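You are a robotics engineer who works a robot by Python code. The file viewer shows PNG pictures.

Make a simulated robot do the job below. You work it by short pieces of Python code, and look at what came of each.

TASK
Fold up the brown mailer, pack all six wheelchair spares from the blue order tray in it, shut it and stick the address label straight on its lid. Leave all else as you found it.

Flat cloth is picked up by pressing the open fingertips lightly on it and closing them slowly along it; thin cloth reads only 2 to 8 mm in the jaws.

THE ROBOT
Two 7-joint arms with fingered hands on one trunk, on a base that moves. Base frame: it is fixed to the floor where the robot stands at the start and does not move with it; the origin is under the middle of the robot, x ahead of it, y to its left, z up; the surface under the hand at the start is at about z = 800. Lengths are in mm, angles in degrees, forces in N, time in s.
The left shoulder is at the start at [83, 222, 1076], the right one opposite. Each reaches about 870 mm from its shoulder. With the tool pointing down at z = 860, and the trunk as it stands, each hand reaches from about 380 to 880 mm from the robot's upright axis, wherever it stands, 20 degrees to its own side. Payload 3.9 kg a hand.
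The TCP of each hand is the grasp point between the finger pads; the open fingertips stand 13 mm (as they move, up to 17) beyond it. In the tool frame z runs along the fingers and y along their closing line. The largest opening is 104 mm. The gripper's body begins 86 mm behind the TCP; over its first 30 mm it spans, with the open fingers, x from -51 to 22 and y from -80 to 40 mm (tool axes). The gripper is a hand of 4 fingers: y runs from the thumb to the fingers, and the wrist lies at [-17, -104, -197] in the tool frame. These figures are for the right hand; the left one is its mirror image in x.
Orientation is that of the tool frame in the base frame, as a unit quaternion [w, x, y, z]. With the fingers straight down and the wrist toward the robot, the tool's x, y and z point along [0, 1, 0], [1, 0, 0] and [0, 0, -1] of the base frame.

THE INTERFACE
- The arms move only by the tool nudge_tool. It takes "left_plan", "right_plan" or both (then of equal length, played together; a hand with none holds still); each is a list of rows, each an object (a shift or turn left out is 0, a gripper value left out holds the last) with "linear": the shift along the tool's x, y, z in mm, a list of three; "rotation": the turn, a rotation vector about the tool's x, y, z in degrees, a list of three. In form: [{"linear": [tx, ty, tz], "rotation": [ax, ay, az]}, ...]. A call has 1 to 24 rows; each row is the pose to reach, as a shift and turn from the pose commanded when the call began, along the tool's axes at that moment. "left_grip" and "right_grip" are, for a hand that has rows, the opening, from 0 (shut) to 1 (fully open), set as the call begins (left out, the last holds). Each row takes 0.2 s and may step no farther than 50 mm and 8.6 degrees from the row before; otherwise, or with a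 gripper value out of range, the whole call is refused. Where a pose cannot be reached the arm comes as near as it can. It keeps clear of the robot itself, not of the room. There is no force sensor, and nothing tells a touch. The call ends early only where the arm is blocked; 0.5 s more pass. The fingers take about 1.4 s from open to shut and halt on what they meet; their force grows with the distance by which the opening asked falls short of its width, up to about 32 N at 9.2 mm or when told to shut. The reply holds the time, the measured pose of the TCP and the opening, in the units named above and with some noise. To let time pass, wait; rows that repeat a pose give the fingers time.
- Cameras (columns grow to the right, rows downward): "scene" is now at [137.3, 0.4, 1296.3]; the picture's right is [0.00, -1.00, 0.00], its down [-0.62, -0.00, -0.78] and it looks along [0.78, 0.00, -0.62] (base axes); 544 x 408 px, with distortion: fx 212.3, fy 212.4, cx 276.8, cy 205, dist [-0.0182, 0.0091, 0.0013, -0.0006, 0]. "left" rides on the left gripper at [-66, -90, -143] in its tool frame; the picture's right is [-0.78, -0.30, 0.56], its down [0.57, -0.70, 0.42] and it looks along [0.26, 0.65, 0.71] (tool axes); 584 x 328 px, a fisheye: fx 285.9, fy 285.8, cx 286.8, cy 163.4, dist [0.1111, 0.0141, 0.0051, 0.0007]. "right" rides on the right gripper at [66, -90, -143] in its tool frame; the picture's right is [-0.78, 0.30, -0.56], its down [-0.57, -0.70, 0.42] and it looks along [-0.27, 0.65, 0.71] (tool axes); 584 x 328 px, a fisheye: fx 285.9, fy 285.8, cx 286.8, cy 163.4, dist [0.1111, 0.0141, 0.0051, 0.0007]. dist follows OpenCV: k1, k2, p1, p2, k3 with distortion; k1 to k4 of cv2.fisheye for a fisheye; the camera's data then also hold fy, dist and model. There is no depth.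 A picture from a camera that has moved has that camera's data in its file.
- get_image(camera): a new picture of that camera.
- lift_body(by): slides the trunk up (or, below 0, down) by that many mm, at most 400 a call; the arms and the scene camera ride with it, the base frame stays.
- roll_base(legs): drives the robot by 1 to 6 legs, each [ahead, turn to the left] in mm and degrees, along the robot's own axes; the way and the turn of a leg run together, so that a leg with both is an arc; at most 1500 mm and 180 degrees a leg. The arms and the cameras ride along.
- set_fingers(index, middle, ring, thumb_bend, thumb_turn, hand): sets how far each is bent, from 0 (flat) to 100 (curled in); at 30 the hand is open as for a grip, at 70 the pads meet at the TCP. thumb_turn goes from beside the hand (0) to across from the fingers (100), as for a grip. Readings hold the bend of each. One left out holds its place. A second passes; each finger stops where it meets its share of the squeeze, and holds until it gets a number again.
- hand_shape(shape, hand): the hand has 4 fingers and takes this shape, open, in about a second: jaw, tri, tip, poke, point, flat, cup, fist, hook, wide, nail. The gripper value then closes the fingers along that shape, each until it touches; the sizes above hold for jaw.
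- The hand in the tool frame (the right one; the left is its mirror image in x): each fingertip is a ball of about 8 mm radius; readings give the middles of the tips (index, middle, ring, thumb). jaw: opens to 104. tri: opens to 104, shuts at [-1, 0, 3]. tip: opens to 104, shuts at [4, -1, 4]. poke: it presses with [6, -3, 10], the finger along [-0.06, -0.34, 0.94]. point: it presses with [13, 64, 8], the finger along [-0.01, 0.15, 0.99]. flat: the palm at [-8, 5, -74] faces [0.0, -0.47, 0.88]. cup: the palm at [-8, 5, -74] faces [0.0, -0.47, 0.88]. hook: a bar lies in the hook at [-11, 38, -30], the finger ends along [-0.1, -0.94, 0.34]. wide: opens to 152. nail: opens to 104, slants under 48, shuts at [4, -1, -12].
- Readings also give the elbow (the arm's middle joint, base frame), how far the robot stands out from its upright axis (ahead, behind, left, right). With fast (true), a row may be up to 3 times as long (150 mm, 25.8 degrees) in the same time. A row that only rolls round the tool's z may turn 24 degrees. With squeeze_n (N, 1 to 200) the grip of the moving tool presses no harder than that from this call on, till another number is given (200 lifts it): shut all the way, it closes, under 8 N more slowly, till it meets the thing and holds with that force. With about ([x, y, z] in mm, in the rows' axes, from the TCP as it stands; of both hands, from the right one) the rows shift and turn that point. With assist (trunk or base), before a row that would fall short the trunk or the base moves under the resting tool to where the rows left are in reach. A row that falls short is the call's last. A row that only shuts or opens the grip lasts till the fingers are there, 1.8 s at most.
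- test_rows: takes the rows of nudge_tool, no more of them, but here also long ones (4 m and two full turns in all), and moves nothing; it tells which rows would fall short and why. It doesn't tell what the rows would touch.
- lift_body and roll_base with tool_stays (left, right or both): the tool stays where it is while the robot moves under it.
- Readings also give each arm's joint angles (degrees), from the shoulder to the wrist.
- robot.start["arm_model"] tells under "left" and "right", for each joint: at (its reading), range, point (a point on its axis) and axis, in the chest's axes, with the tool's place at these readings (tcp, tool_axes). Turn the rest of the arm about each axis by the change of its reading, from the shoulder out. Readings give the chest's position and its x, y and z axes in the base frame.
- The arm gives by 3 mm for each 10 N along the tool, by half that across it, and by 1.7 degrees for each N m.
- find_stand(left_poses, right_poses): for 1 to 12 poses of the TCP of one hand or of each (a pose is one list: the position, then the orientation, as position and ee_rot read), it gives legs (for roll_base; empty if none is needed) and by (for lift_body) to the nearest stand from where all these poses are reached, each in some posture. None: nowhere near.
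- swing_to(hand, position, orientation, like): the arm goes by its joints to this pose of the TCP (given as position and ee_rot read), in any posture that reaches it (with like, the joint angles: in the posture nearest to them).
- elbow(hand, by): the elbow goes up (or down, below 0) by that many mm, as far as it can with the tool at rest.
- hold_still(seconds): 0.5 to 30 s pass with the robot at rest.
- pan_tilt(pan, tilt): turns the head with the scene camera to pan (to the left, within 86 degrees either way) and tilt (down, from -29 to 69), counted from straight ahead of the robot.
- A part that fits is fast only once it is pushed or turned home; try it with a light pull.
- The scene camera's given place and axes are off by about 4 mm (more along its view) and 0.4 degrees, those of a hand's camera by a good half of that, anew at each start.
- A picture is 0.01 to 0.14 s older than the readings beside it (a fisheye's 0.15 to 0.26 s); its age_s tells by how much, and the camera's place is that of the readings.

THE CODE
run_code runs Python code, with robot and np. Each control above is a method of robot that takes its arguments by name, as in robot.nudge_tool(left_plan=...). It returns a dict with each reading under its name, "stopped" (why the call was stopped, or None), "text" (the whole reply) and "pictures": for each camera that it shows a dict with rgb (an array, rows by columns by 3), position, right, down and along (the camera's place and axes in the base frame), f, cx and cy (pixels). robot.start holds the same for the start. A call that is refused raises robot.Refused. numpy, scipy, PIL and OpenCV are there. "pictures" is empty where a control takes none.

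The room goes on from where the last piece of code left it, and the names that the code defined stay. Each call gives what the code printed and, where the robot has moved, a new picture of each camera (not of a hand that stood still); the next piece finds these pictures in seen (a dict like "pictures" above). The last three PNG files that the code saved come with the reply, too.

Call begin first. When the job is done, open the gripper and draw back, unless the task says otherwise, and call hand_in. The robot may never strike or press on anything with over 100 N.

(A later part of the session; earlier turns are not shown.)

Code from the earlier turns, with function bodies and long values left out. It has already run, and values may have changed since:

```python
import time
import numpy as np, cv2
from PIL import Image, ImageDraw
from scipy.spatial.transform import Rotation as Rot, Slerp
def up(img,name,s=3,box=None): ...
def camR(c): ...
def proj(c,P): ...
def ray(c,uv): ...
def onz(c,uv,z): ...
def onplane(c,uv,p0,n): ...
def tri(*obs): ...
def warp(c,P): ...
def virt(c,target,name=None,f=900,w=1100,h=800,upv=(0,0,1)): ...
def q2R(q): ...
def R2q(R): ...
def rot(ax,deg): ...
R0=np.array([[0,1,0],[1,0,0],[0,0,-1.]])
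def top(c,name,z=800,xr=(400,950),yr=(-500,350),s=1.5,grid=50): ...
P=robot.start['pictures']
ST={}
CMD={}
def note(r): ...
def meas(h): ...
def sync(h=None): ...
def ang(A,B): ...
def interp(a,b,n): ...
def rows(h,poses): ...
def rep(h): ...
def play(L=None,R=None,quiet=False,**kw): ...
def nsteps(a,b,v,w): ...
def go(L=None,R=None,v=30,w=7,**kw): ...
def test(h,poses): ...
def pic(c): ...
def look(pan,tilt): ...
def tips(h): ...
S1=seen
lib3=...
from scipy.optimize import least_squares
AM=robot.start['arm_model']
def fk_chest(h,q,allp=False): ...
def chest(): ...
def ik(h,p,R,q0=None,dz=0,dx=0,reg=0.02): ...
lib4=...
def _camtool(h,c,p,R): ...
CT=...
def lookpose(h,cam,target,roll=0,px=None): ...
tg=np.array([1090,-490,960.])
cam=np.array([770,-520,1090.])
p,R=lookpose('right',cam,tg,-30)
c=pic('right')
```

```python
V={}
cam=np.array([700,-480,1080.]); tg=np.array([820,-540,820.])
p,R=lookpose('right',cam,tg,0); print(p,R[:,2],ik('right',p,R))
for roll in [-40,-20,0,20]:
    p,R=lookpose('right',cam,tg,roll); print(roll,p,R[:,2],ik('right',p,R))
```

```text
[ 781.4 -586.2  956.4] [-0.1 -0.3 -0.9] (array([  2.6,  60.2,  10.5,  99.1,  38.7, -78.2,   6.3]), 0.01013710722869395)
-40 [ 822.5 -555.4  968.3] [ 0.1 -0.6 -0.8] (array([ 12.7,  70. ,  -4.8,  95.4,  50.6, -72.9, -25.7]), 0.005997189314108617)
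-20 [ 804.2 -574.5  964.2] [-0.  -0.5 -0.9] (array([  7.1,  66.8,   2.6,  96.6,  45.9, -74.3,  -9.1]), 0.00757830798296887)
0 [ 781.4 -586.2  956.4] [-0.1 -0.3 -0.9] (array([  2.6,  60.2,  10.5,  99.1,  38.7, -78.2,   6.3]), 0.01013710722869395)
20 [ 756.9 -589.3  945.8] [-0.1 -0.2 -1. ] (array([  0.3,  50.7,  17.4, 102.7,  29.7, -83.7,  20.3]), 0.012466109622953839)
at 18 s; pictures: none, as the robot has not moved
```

```python
p,R=lookpose('right',cam+[0,0,20],tg,-20)
go(R=(p,R)); V['tray']=pic('right'); virt(V['tray'],tg,'a.png',f=800,w=1200,h=900,upv=(0.98,0.2,0))
cam=np.array([760,-260,1080.]); tg=np.array([900,-215,880.])
p,R=lookpose('right',cam,tg,-20); print(p)
go(R=(p+[0,0,20],R)); V['label']=pic('right'); virt(V['label'],tg,'b.png',f=1200,w=1200,h=900,upv=(0.98,0.2,0));
```

```text
R p=[ 802.8 -571.7  981.2] err=[1.4 1.  0.8] aerr=0.3 w=103.8 j=[9, 67, 4, 97, 47, -78, -11]
[ 896.2 -291.9  963.4]
R p=[ 897.9 -293.   983.1] err=[ 1.7 -1.1 -0.3] aerr=0.3 w=103.8 j=[32, 46, -15, 95, 38, -70, 5]
at 22 s; pictures: scene, right, a.png, b.png
```

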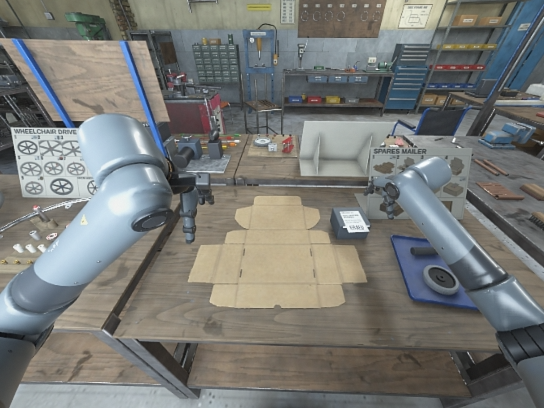

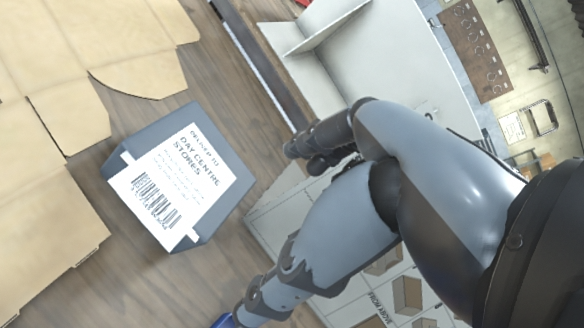

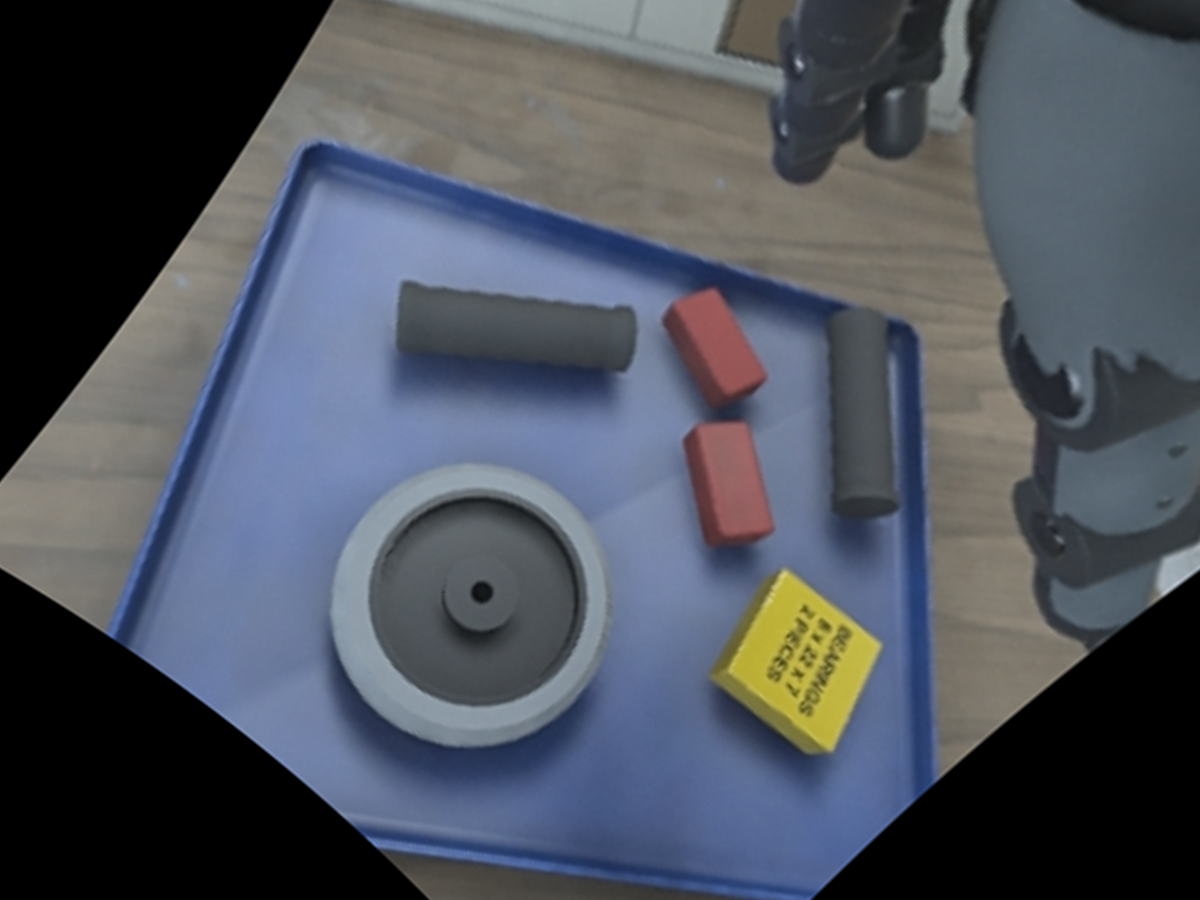

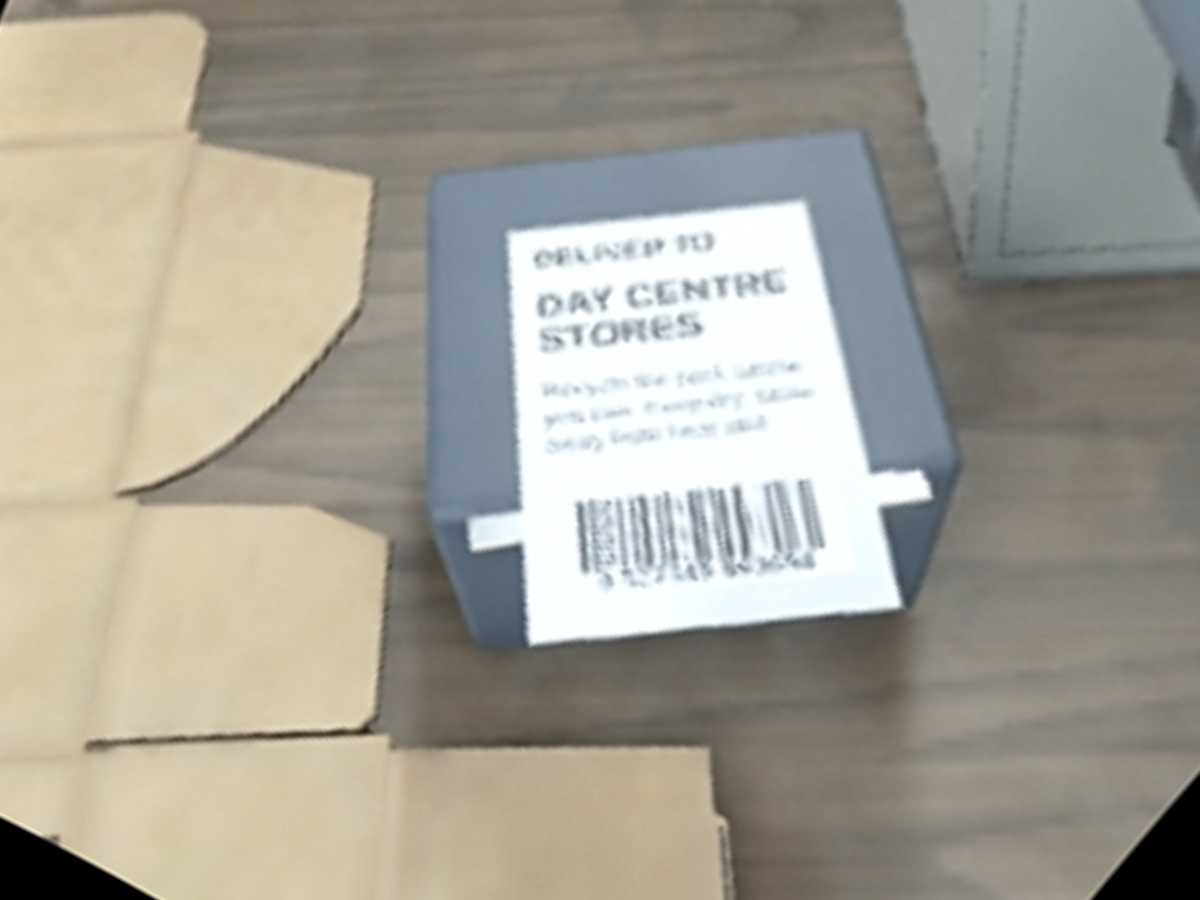

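```python
WO=np.array([715,15,800.]); WA=12.6
def W(x,y=None,z=None):
    v=np.array(x if y is None else [x,y,z],float); return WO+v@rot('z',WA).T
def iW(p): return (np.array(p,float)-WO)@rot('z',WA)
def WR(R=np.eye(3)): return rot('z',WA)@R
def topW(c,name,z=0,xr=(-200,450),yr=(-350,350),s=1.6,grid=50):
    xs=np.arange(xr[1],xr[0],-1/s); ys=np.arange(yr[1],yr[0],-1/s)
    Y,X=np.meshgrid(ys,xs); im=warp(c,W(np.stack([X,Y,np.full_like(X,z)],-1))).copy()
    if grid:
        for x in range(int(np.ceil(xr[0]/grid)*grid),xr[1],grid):
            r=int((xr[1]-x)*s); cv2.putText(im,str(x),(2,r+4),0,0.4,(255,0,0),1)
            for y in range(int(np.ceil(yr[0]/grid)*grid),yr[1],grid):
                cv2.drawMarker(im,(int((yr[1]-y)*s),r),(255,0,0),cv2.MARKER_CROSS,5,1)
        for y in range(int(np.ceil(yr[0]/grid)*grid),yr[1],grid):
            cv2.putText(im,str(y),(int((yr[1]-y)*s)-12,12),0,0.4,(255,0,0),1)
    if name: Image.fromarray(im).save(name)
    return im
pr=lookpose('right',W(-140,-170,260),W(0,-120,0),-20); pl=lookpose('left',W(-140,170,260),W(0,120,0),20)
print(iW(pr[0]),iW(pl[0]),ik('right',*pr),ik('left',*pl))
go(L=pl,R=pr)
V['b1r']=pic('right'); V['b1l']=pic('left')
topW(V['b1r'],'a.png',z=3); topW(V['b1l'],'b.png',z=3);
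```

```text
[ -27.9 -211.1  122.4] [-26.6 212.  126.4] (array([ 14.3,  42.5, -19.9, 123.3,  32. , -79.2,  19.6]), 0.005865737045781814) (array([ 17.6,  53.3, -26. , 124.5,  35.7, -73.3,  28. ]), 0.009797443359338031)
L p=[643.4 214.4 926.1] err=[ 0.6 -1.7 -0.3] aerr=0.3 w=103.7 j=[19, 57, -28, 125, 37, -71, 31]
R p=[ 736.4 -195.8  921.9] err=[ 2.6  1.3 -0.5] aerr=0.3 w=103.8 j=[15, 42, -20, 123, 31, -79, 20]
at 24 s; pictures: scene, right, left, a.png, b.png
```

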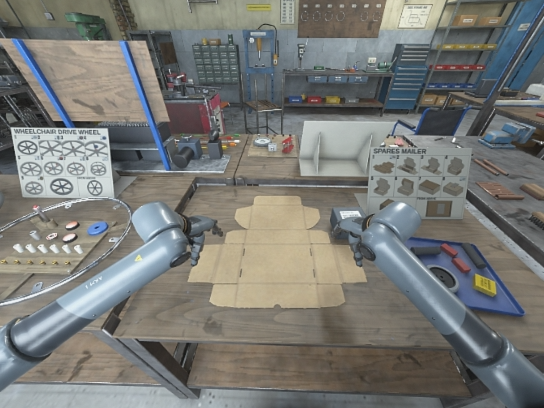

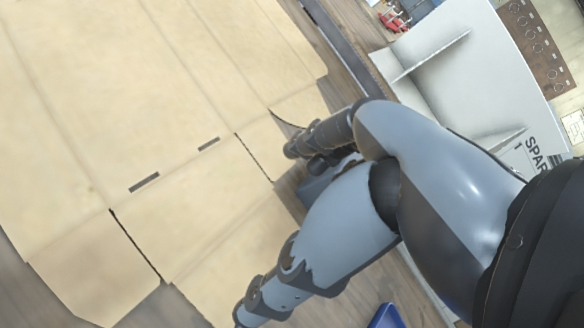

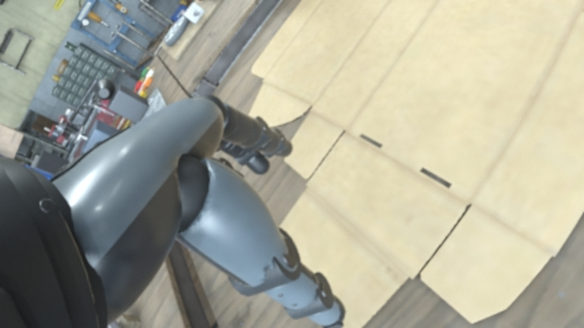

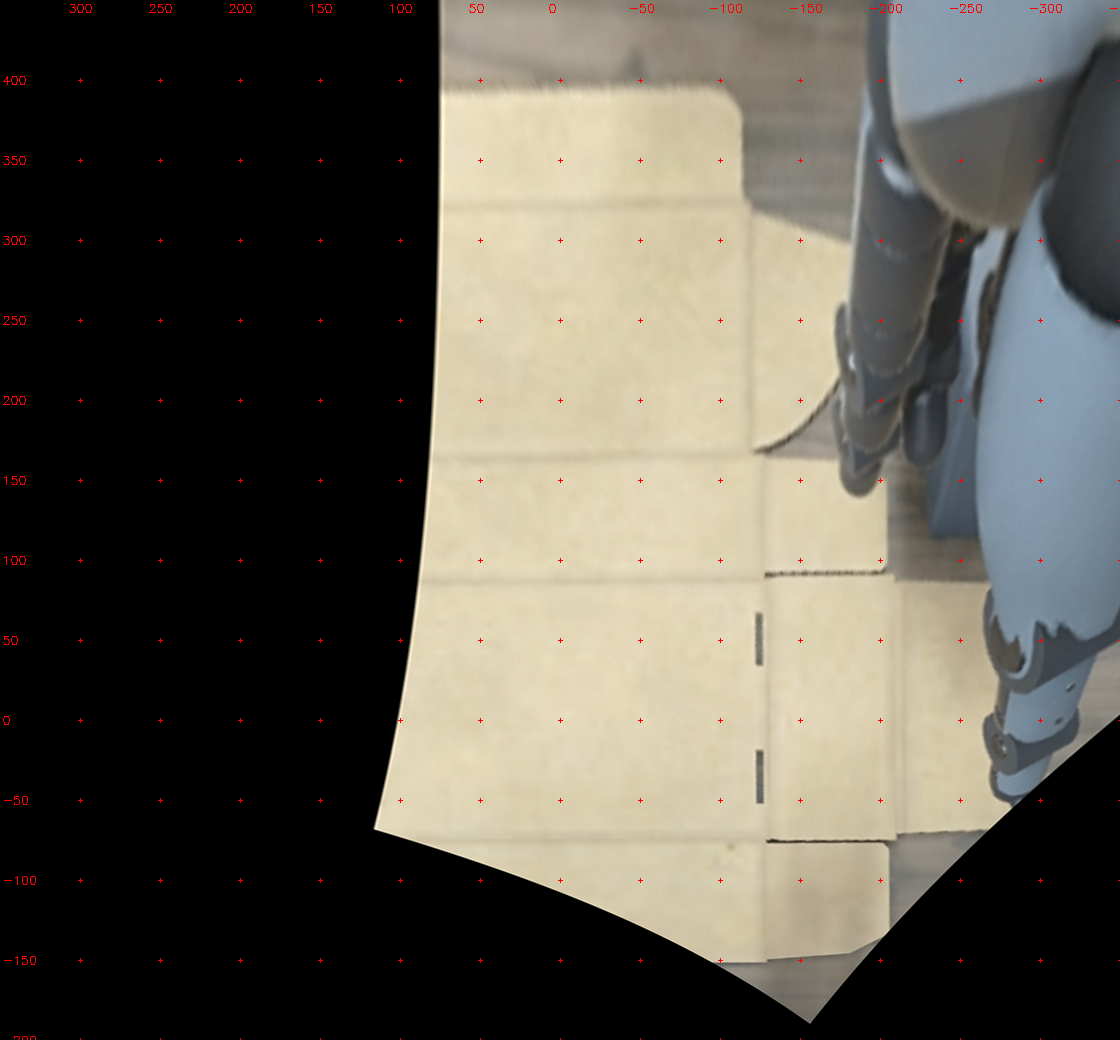

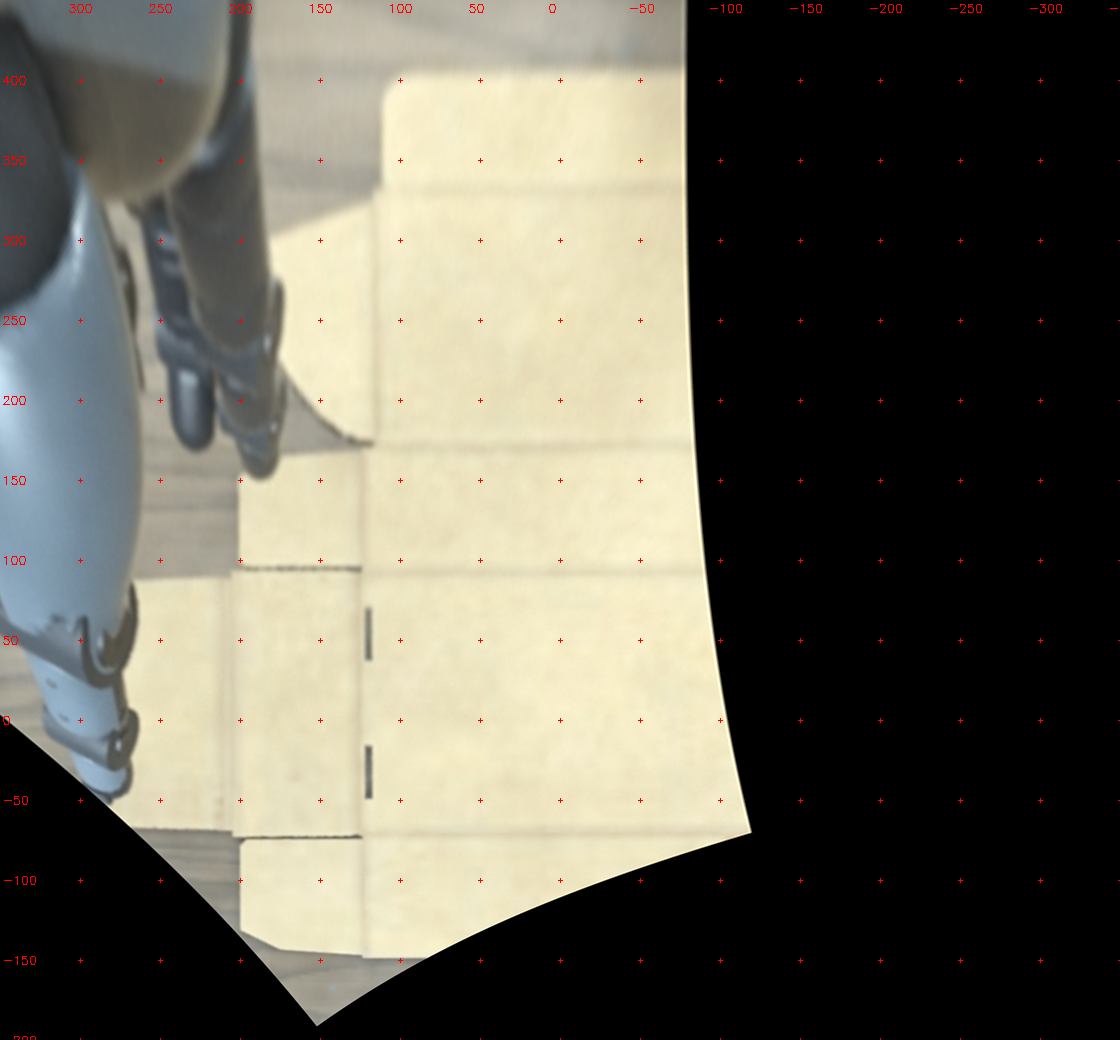

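```python
def camp(h,pose): return pose[0]+pose[1]@CT[h][0]
def wrist(h,pose): return pose[0]+pose[1]@np.array([-17 if h=='right' else 17,-104,-197])
for cam,tg in [((-300,250,70),(-140,80,0)),((-260,350,70),(-120,150,0)),((-200,400,70),(-50,200,0))]:
  for roll in [-40,-20,0,20]:
    ps=lookpose('left',W(cam),W(tg),roll,px=(360,200)); q,e=ik('left',*ps)
    _,_,pts=fk_chest('left',q,True); c,Rc=chest()
    print(cam,roll,'tcp',iW(ps[0]),'wr',iW(wrist('left',ps)),'el',iW(c+Rc@pts[3]),q,round(e,1))
```

```text
(-300, 250, 70) -40 tcp [-173.1  153.4  -14. ] wr [-314.5  325.2    6.5] el [-549.9  461.3  228.9] [-13.9  60.  -46.7 110.5  42.2  28.   60.1] 0.0
(-300, 250, 70) -20 tcp [-163.3  158.3   -3.4] wr [-292.8  338.2   24.6] el [-535.7  470.4  240.3] [-11.   63.1 -47.1 110.1  36.2  29.8  49.7] 0.0
(-300, 250, 70) 0 tcp [-156.1  159.5   10. ] wr [-275.4  344.2   49.6] el [-526.   478.9  254. ] [ -9.1  66.4 -46.7 111.7  30.7  29.7  38.3] 0.0
(-300, 250, 70) 20 tcp [-152.5  157.    24.6] wr [-264.5  342.5   78.6] el [-520.5  486.4  268.7] [ -8.3  69.6 -45.6 114.8  25.4  27.9  26.1] 0.0
(-260, 350, 70) -40 tcp [-151.6  233.6  -14.7] wr [-271.3  421.5    1.8] el [-495.2  484.3  264.5] [ -0.1  69.4 -58.7  95.1  33.1  44.5  86.9] 0.0
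(-260, 350, 70) -20 tcp [-140.5  238.1   -5.3] wr [-246.9  433.2   17.1] el [-485.   485.5  268.6] [  2.6  70.1 -58.2  92.7  27.6  47.8  74.7] 0.0
(-260, 350, 70) 0 tcp [-132.2  239.4    7.4] wr [-227.1  439.    40.2] el [-478.4  489.1  278.2] [  4.4  71.9 -57.2  92.8  22.5  49.5  61.8] 0.0
(-260, 350, 70) 20 tcp [-127.6  237.6   21.9] wr [-214.1  438.2   68.4] el [-476.2  494.3  292.2] [  5.1  74.7 -55.5  95.3  17.7  49.5  48. ] 0.0
(-200, 400, 70) -40 tcp [-86.6 287.3 -13.1] wr [-211.3  472.     2.3] el [-455.5  474.1  254. ] [ 10.3  65.9 -62.2  78.8  30.7  50.6  96.5] 0.0
(-200, 400, 70) -20 tcp [-75.8 291.9  -3.3] wr [-187.6  484.1   18.3] el [-444.2  472.9  256.5] [ 13.1  65.8 -62.   75.2  25.7  54.9  83.5] 0.0
(-200, 400, 70) 0 tcp [-67.8 293.4   9.6] wr [-168.5  490.1   42.1] el [-437.5  475.7  265.1] [ 15.1  67.2 -61.2  74.8  20.9  57.2  69.6] 0.0
(-200, 400, 70) 20 tcp [-63.6 291.4  24.2] wr [-156.3  489.4   70.6] el [-436.6  481.7  278.6] [ 15.9  69.9 -59.7  77.4  16.1  57.5  55.1] 0.0
at 24 s; pictures: none, as the robot has not moved
```

```python
ps=lookpose('left',W(-300,250,65),W(-140,80,0),30,px=(440,190)); q,e=ik('left',*ps)
print(iW(ps[0]),iW(wrist('left',ps)),q,e)
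go(L=(None,None),left_grip=0.0)
mid=(ps[0]+[0,0,70],ps[1])
go(L=[mid,ps]); print(iW(tips('left')))
V['lowl']=c=pic('left'); virt(c,W(-110,100,0),'a.png',f=900,w=1500,h=700); up(c,'b.png',2.5)
```

```text
[-130.   194.3   43.2] [-288.4  348.    77.9] [-22.6  58.1 -28.9 116.8  26.2  24.7  14.5] 0.018504905982343743
L p=[643.2 214.3 926.3] err=[ 0.4 -1.8 -0.1] aerr=0.3 w=0.0 j=[19, 57, -28, 125, 37, -71, 31]
L p=[545.9 176.1 844.7] err=[ 0.1 -0.2  1.5] aerr=0.5 w=0.0 j=[-21, 60, -31, 118, 32, 26, 10]
[[-130.4  185.2   45.4]
 [-119.2  200.2   43.2]
 [-109.1  216.2   44.2]
 [-128.8  195.8   43. ]]
at 31 s; pictures: scene, left, a.png, b.png
```

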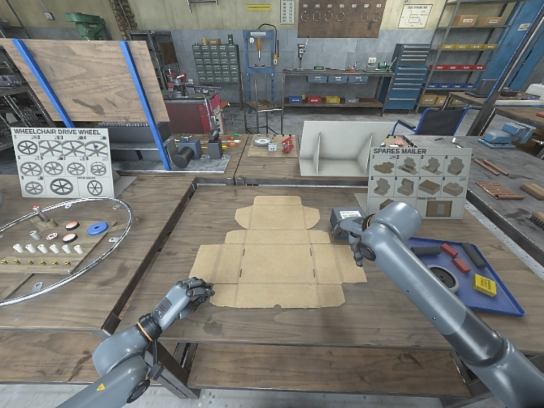

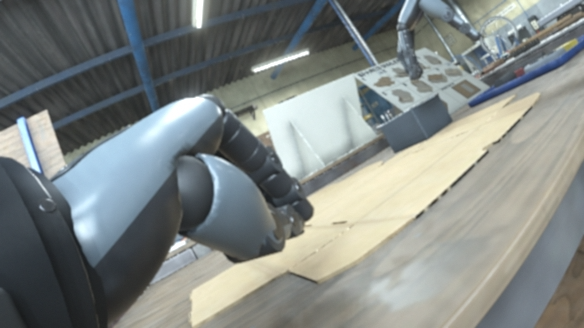

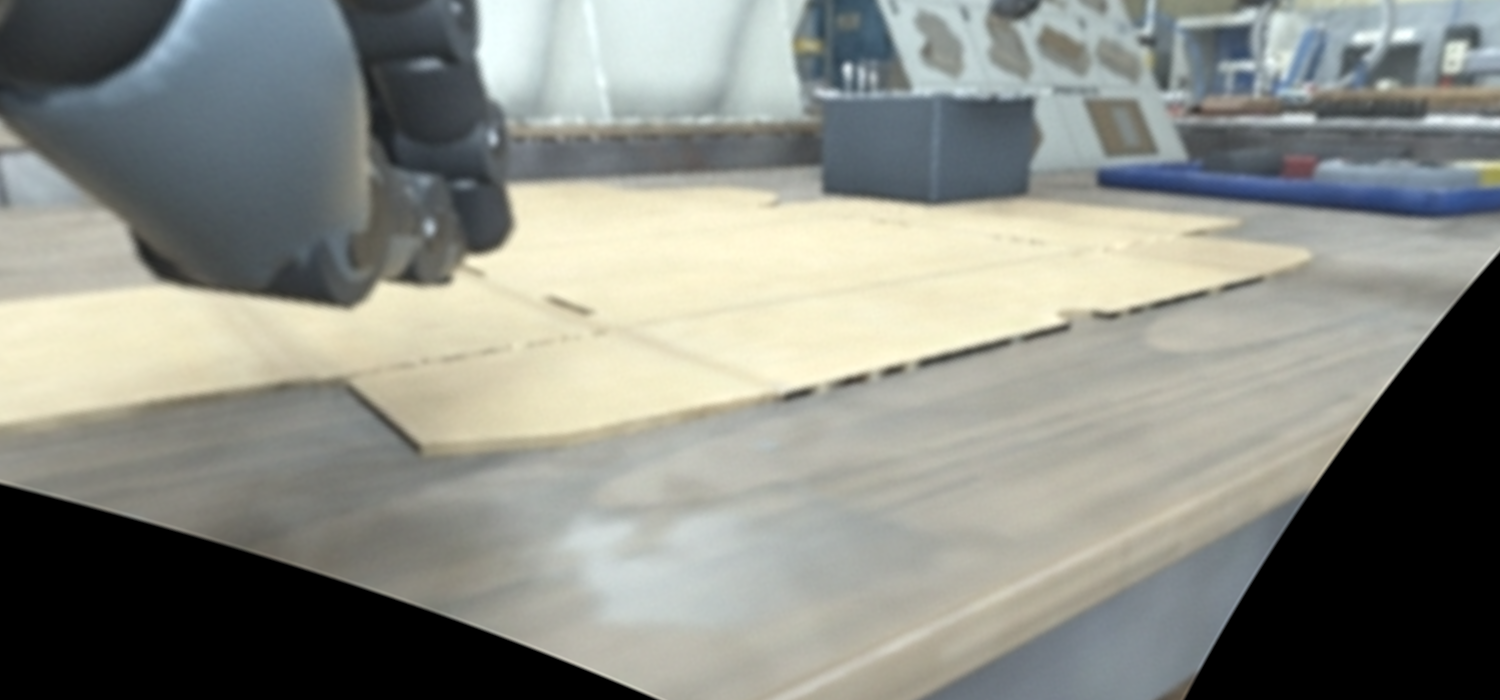

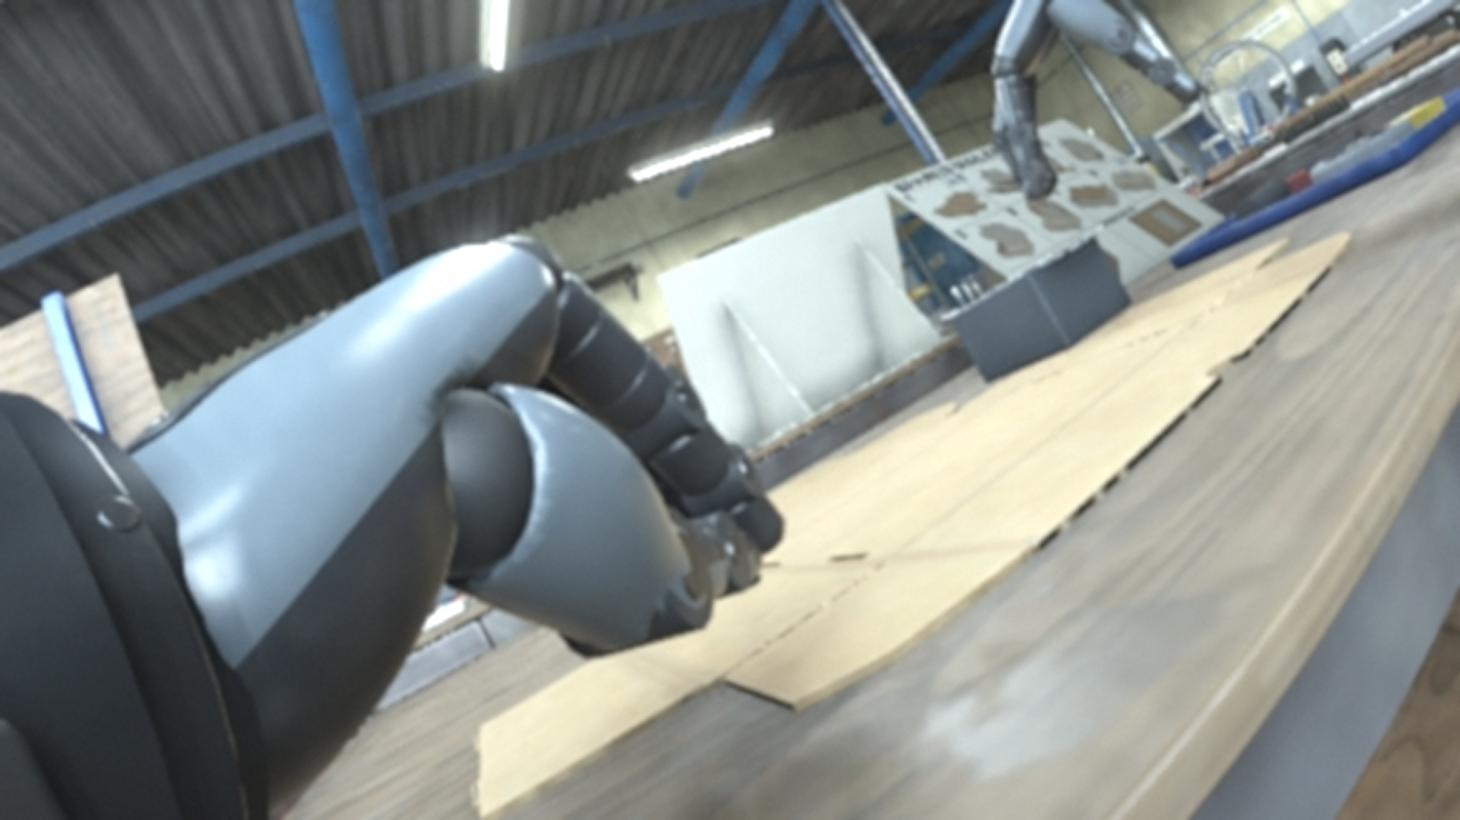

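```python
go(L=(CMD['left'][0]+[0,0,100],None))
pl=(W(-20,60,170),WR(R0))
print(ik('left',*pl))
pr=lookpose('right',W(-60,-230,210),W(-20,60,210),0,px=(150,170)); print(iW(pr[0]),iW(wrist('right',pr)),ik('right',*pr))
for roll in [-60,-30,30,60]:
    pr=lookpose('right',W(-60,-230,210),W(-20,60,210),roll,px=(150,170)); print(roll,iW(pr[0]),iW(wrist('right',pr)),ik('right',*pr))
```

```text
L p=[546.2 174.1 945.4] err=[ 0.4 -2.2  2.2] aerr=0.3 w=0.0 j=[-31, 64, -14, 134, 35, 14, 14]
(array([ 36.6,  28.3, -40.1, 117.1,  17.8, -98.8,  56.1]), 0.026095882488752144)
[ 20.6 -78.2 149.7] [ -20.2 -297.9  149.4] (array([ 21.4,   6.9,  11.7,  85.8,  90.2, -75.8, -14.6]), 0.0190144012240312)
-60 [ 43.1 -81.3 231. ] [   7.6 -301.7  221.9] (array([ 29.7,   5.1,  18.9,  86.7,  97.1, -83.6, -66.8]), 0.025636575338819727)
-30 [ 42.6 -81.2 187.3] [   3.3 -301.1  181.9] (array([ 27.2,   6. ,  16.2,  83.4,  93.8, -79. , -42.3]), 0.023718131484493716)
30 [-17.1 -73.  128.2] [ -56.7 -292.8  133.2] (array([ 13.6,   8.2,   6.7,  93.2,  86.8, -75.2,  16.3]), 0.01254222463482071)
60 [-60.4 -67.  128.7] [ -96.3 -287.4  137.6] (array([  5.9,  10. ,   2.8, 103.2,  84.7, -77.9,  49.2]), 0.007546433914728543)
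at 35 s; pictures: scene, left
```

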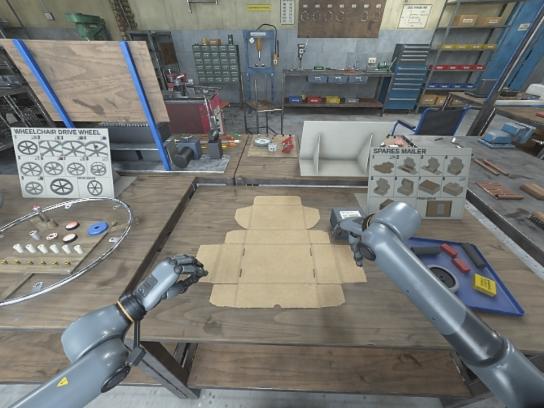

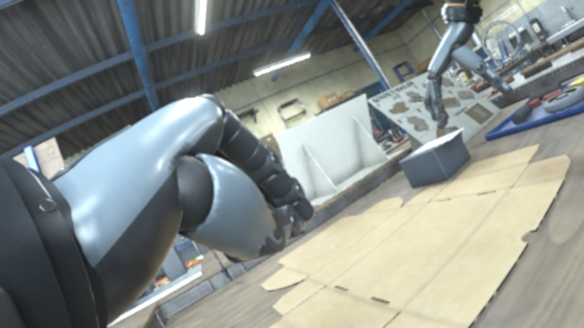

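```python
pl=(W(-20,50,190),WR(R0))
pr=lookpose('right',W(-40,-200,215),W(-20,50,225),-30,px=(150,170)); print(iW(pr[0]))
go(L=pl); go(R=pr)
def handshot(n=None,f=900,w=560,h=560,ctr=(0,0,-40)):
    c=pic('right'); p,R=meas('left')
    v=virt(c,p+R@np.array(ctr),None,f=f,w=w,h=h); im=v['rgb'].copy()
    for t in tips('left'):
        u=proj(v,t); cv2.drawMarker(im,(int(u[0]),int(u[1])),(255,0,0),cv2.MARKER_CROSS,7,1)
    if n: cv2.putText(im,n,(5,20),0,0.7,(255,0,0),2)
    return im
ims=[]
def shape(h,s): 
    r=note(robot.hand_shape(shape=s,hand=h)); return r
def grip(h,g,n=1,**kw):
    return play(**{h[0].upper():[CMD[h]]*n},quiet=True,**{h+'_grip':g},**kw)
def fing(h,**kw): return note(robot.set_fingers(hand=h,**kw))
shape('left','nail'); print(ST['left_bend'],ST['left_fingertips']); ims.append(handshot('nail open'))
for g in [0.45,0.25,0.0]:
    grip('left',g); print(g,ST['left_grip_width'],ST['left_bend'],ST['left_fingertips']); ims.append(handshot('nail %.2f'%g))
for s in ['poke','point']:
    shape('left',s); print(s,ST['left_bend'],ST['left_fingertips']); ims.append(handshot(s))
Image.fromarray(np.vstack([np.hstack(ims[:3]),np.hstack(ims[3:])])).save('a.png')
```

```text
[ 53.3 -44.7 196.3]
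L p=[684.9  57.6 990.2] err=[ 0.3 -1.8  0.2] aerr=0.2 w=0.0 j=[34, 14, -33, 114, 6, -105, 44]
R p=[777.9 -15.1 997.9] err=[1.1 1.9 1.6] aerr=0.3 w=103.8 j=[31, 15, 3, 76, 109, -69, -45]
[33.0, 92.0, 93.0, 34.0, 99.0] [[-11.7, 55.4, 4.0], [11.0, -3.9, -45.2], [29.5, -8.3, -51.6], [0.6, -52.8, 3.1]]
0.45 45.9 [62.0, 93.0, 95.0, 40.0, 100.0] [[-10.6, 29.8, -11.8], [11.5, -2.9, -45.7], [30.3, -6.8, -53.8], [0.3, -30.9, -12.7]]
0.25 25.8 [72.0, 93.0, 95.0, 50.0, 100.0] [[-8.8, 17.6, -12.2], [11.5, -4.4, -46.1], [30.3, -6.8, -53.8], [-0.9, -21.1, -15.2]]
0.0 0.1 [77.0, 94.0, 96.0, 56.0, 100.0] [[-7.4, 1.2, -12.7], [10.8, -2.5, -47.7], [30.3, -6.9, -55.0], [-0.6, -7.2, -14.3]]
poke [73.0, 89.0, 92.0, 100.0, 85.0] [[-5.5, -3.3, 0.9], [11.0, -2.5, -39.5], [30.4, -6.7, -49.3], [-16.8, 2.2, -34.0]]
point [26.0, 98.0, 97.0, 96.0, 85.0] [[-12.3, 67.3, -3.1], [11.3, -7.4, -53.1], [29.9, -10.5, -57.0], [-20.2, 32.5, -27.1]]
at 52 s; pictures: scene, right, left, a.png
```

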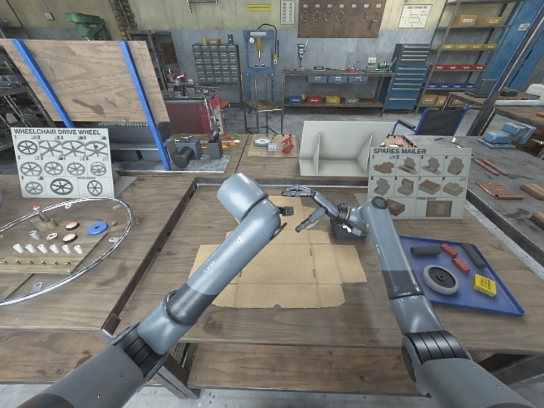

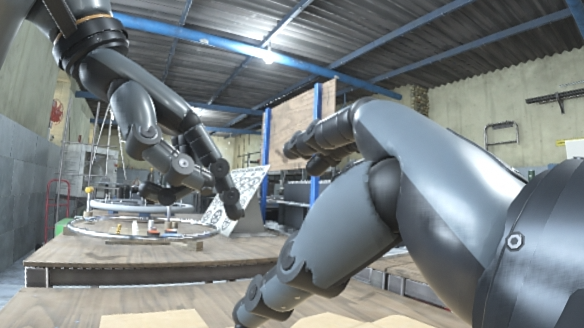

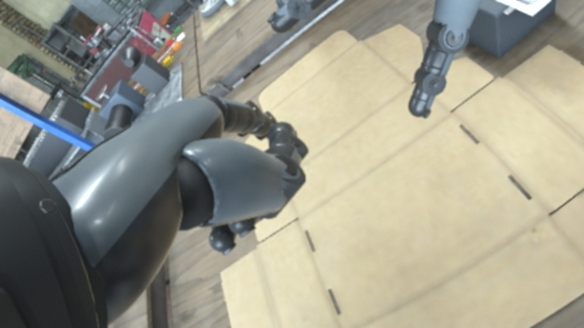

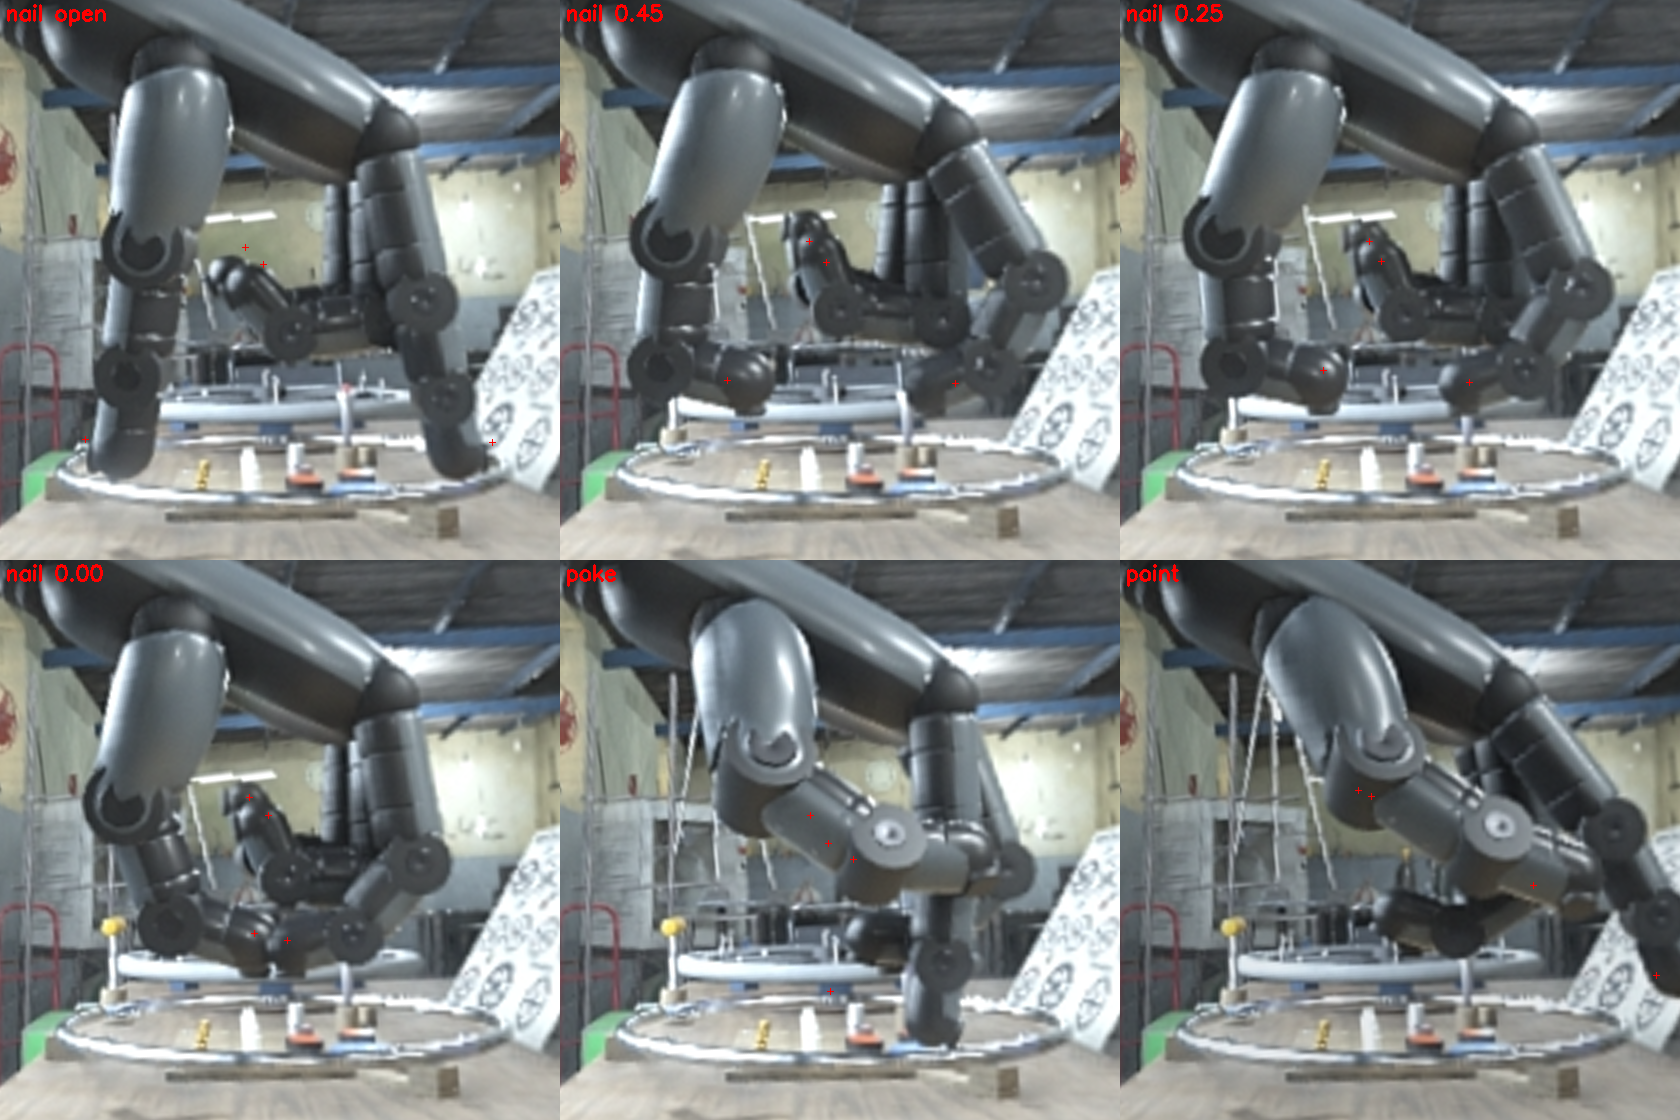

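```python
def wait(s=0.5): return note(robot.hold_still(seconds=s))
shape('left','nail'); grip('left',0.4); wait(0.6)
print(ST['left_grip_width'],ST['left_bend'],ST['left_fingertips'])
pr=lookpose('right',W(-20,-90,195),W(-20,50,195),-30,px=(110,170)); print(iW(pr[0]),ik('right',*pr))
print(iW(pr[0]+np.array(ST['right_fingertips'])@pr[1].T))
pr=lookpose('right',W(-20,-140,195),W(-20,50,195),-30,px=(110,170)); print(iW(pr[0]),ik('right',*pr))
print(iW(pr[0]+np.array(ST['right_fingertips'])@pr[1].T))
```

```text
41.1 [64.0, 93.0, 95.0, 42.0, 100.0] [[-9.5, 26.4, -11.5], [11.1, -3.5, -46.1], [29.9, -7.5, -54.3], [-1.3, -29.7, -12.9]]
[ 76.   60.2 157.6] (array([ 35.9,   6.7,  -5.5,  68. , 100.8, -57.5, -41.7]), 0.0022889085922247285)
[[104.2  86.  203.8]
 [122.4  83.3 190.8]
 [141.5  74.2 177.3]
 [ 37.6  40.  116.8]]
[ 76.   10.2 157.6] (array([ 34.3,  10.8,  -2.7,  69.3, 103.2, -61.8, -41.5]), 0.0014938032565444028)
[[104.2  36.  203.8]
 [122.4  33.3 190.8]
 [141.5  24.2 177.3]
 [ 37.6 -10.  116.8]]
at 55 s; pictures: scene, left
```

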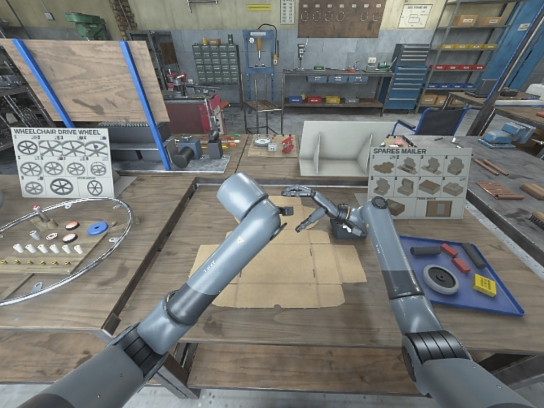

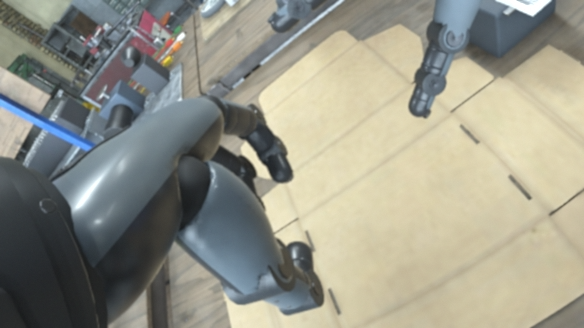

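```python
pr=lookpose('right',W(-20,-120,200),W(-20,50,200),-30,px=(90,170))
go(R=pr); wait(0.5)
def avgpic(c,n=4):
    L=[pic(c) for i in range(n)]; o=dict(L[-1]); o['rgb']=np.mean([x['rgb'] for x in L],0).astype(np.uint8)
    o['position']=np.mean([x['position'] for x in L],0)
    for k in('right','down','along'): o[k]=np.mean([x[k] for x in L],0)
    return o
def gam(im,g=0.6): return (255*(im/255.)**g).astype(np.uint8)
c=avgpic('right'); p,R=meas('left')
v=virt(c,p+R@np.array([0,0,-20]),None,f=1800,w=1400,h=900); im=gam(v['rgb'])
for t in tips('left'):
    u=proj(v,t); cv2.drawMarker(im,(int(u[0]),int(u[1])),(255,0,0),cv2.MARKER_CROSS,12,1)
for y in range(-60,61,10):
  for z in (-10,0,10):
    u=proj(v,p+R@np.array([-5,y,z])); cv2.circle(im,(int(u[0]),int(u[1])),2,(0,255,0),-1)
Image.fromarray(im).save('a.png')
```

```text
R p=[794.3  58.1 958.9] err=[ 2.6  1.4 -0.3] aerr=0.3 w=103.8 j=[35, 12, -6, 70, 104, -55, -40]
at 56 s; pictures: scene, right, a.png
```

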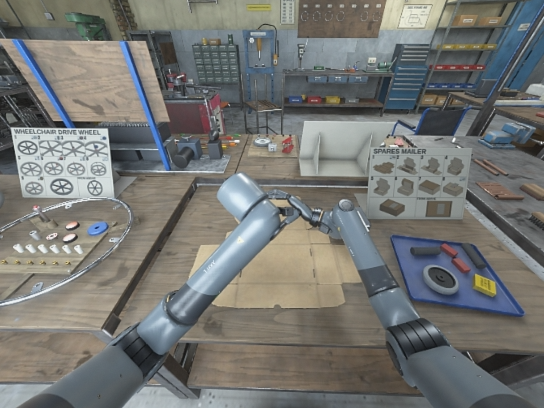

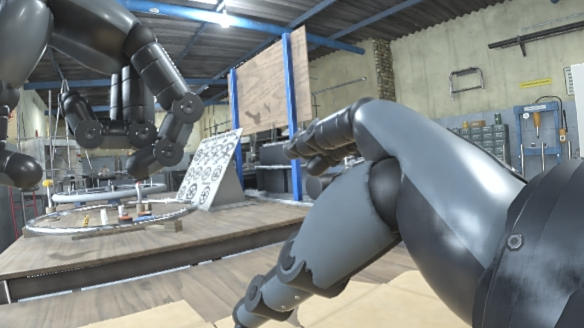

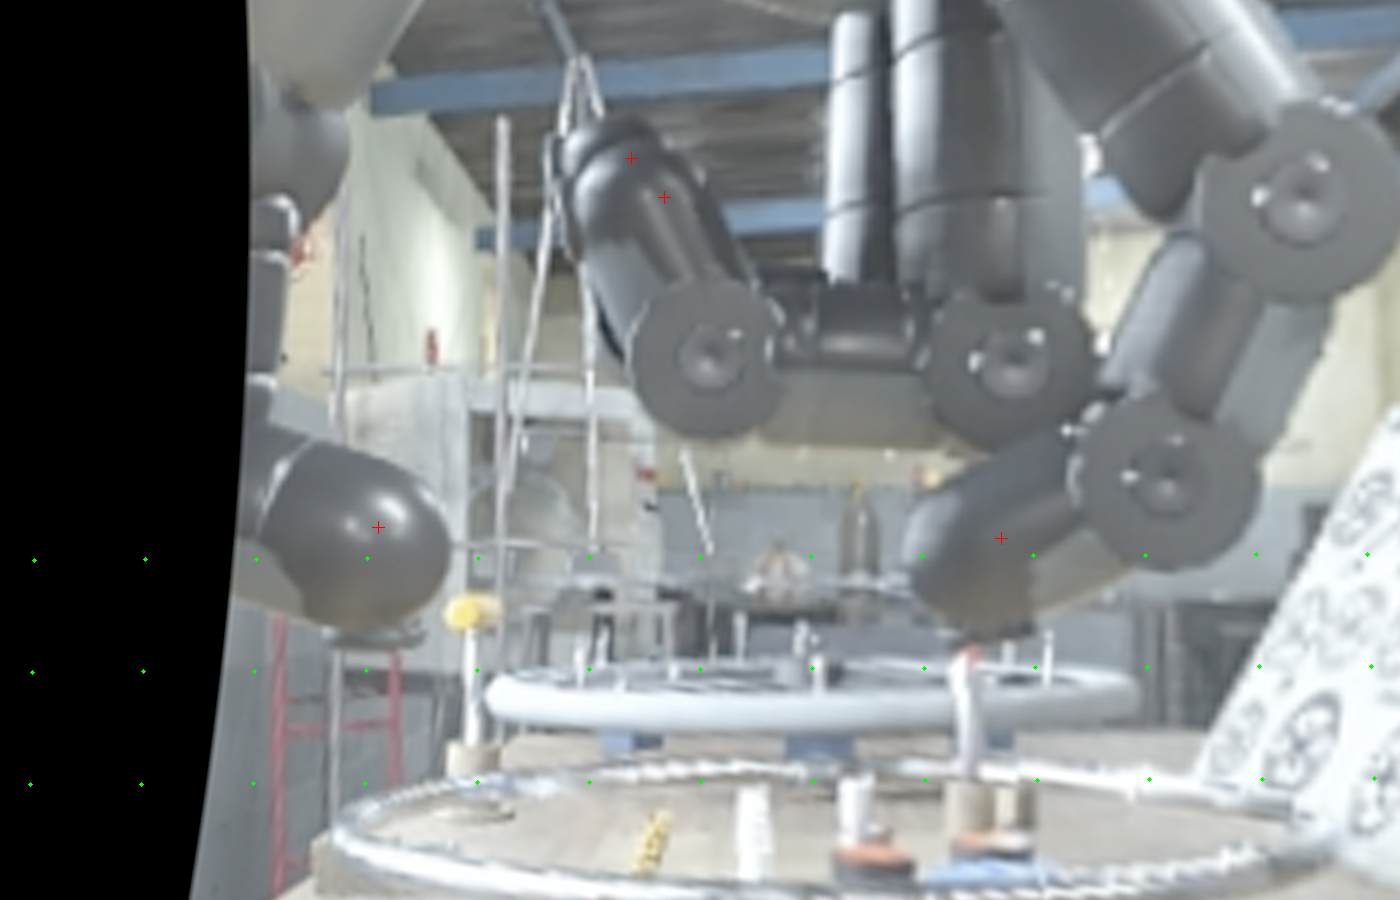

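```python
go(R=[(W(60,-120,190),None),(W(-20,-120,120),WR(R0))])
wait(0.5)
def avg(n=10):
    A={h:[] for h in('left','right')}; T={h:[] for h in A}
    for i in range(n):
        pic('scene')
        for h in A: A[h].append(meas(h)); T[h].append(ST[h+'_fingertips'])
    return {h:(np.mean([a[0] for a in A[h]],0),Rot.from_matrix([a[1] for a in A[h]]).mean().as_matrix(),np.std([a[0] for a in A[h]],0),np.mean(T[h],0)) for h in A}
t0=time.time(); a=avg(12); print(time.time()-t0, ST['t'])
for h in a: print(h,a[h][0]-CMD[h][0],a[h][2],np.degrees(Rot.from_matrix(CMD[h][1].T@a[h][1]).as_rotvec()).round(2).tolist())
r=robot.get_image(camera='scene'); print(r.keys())
```

```text
R p=[ 722.7 -107.1  920. ] err=[ 1.  -0.6  0. ] aerr=0.3 w=103.8 j=[26, 35, -37, 118, 17, -89, 52]
17.01817035675049 60.8
left [ 0.5 -1.6  0.3] [0. 0. 0.] [-0.27, 0.21, 0.1]
right [ 1.3 -0.6  0.2] [0. 0. 0.] [-0.23, -0.11, -0.15]
dict_keys(['stopped', 'text', 'taken', 'pictures'])
at 61 s; pictures: scene, right
```

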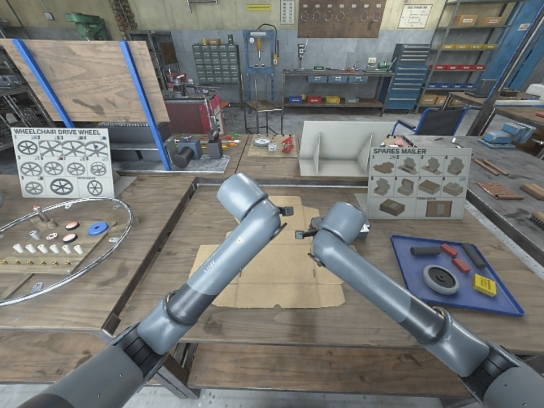

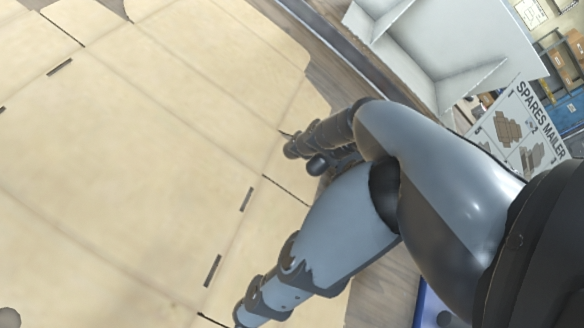

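```python
def pic(c): return robot.get_image(camera=c)['pictures'][c]
def avg(n=10):
    A={h:[] for h in('left','right')}; T={h:[] for h in A}
    for i in range(n):
        wait(0.5)
        for h in A: A[h].append(meas(h)); T[h].append(ST[h+'_fingertips'])
    return {h:(np.mean([a[0] for a in A[h]],0),Rot.from_matrix([a[1] for a in A[h]]).mean().as_matrix(),np.std([a[0] for a in A[h]],0),np.mean(T[h],0)) for h in A}
t0=time.time(); a=avg(12); print(time.time()-t0, ST['t'])
for h in a: print(h,a[h][0]-CMD[h][0],a[h][2].round(2).tolist(),np.degrees(Rot.from_matrix(CMD[h][1].T@a[h][1]).as_rotvec()).round(2).tolist())
def resync(hs=('left','right'),n=8):
    a=avg(n)
    for h in hs:
        print('resync',h,a[h][0]-CMD[h][0],round(ang(a[h][1],CMD[h][1]),2)); CMD[h]=(a[h][0],a[h][1])
for h in a: CMD[h]=(a[h][0],a[h][1])
```

```text
6.011006832122803 66.9
left [ 0.5 -1.5  0.3] [0.0, 0.03, 0.0] [-0.27, 0.21, 0.1]
right [ 1.3 -0.6  0.1] [0.0, 0.03, 0.0] [-0.23, -0.11, -0.15]
at 67 s; pictures: scene
```

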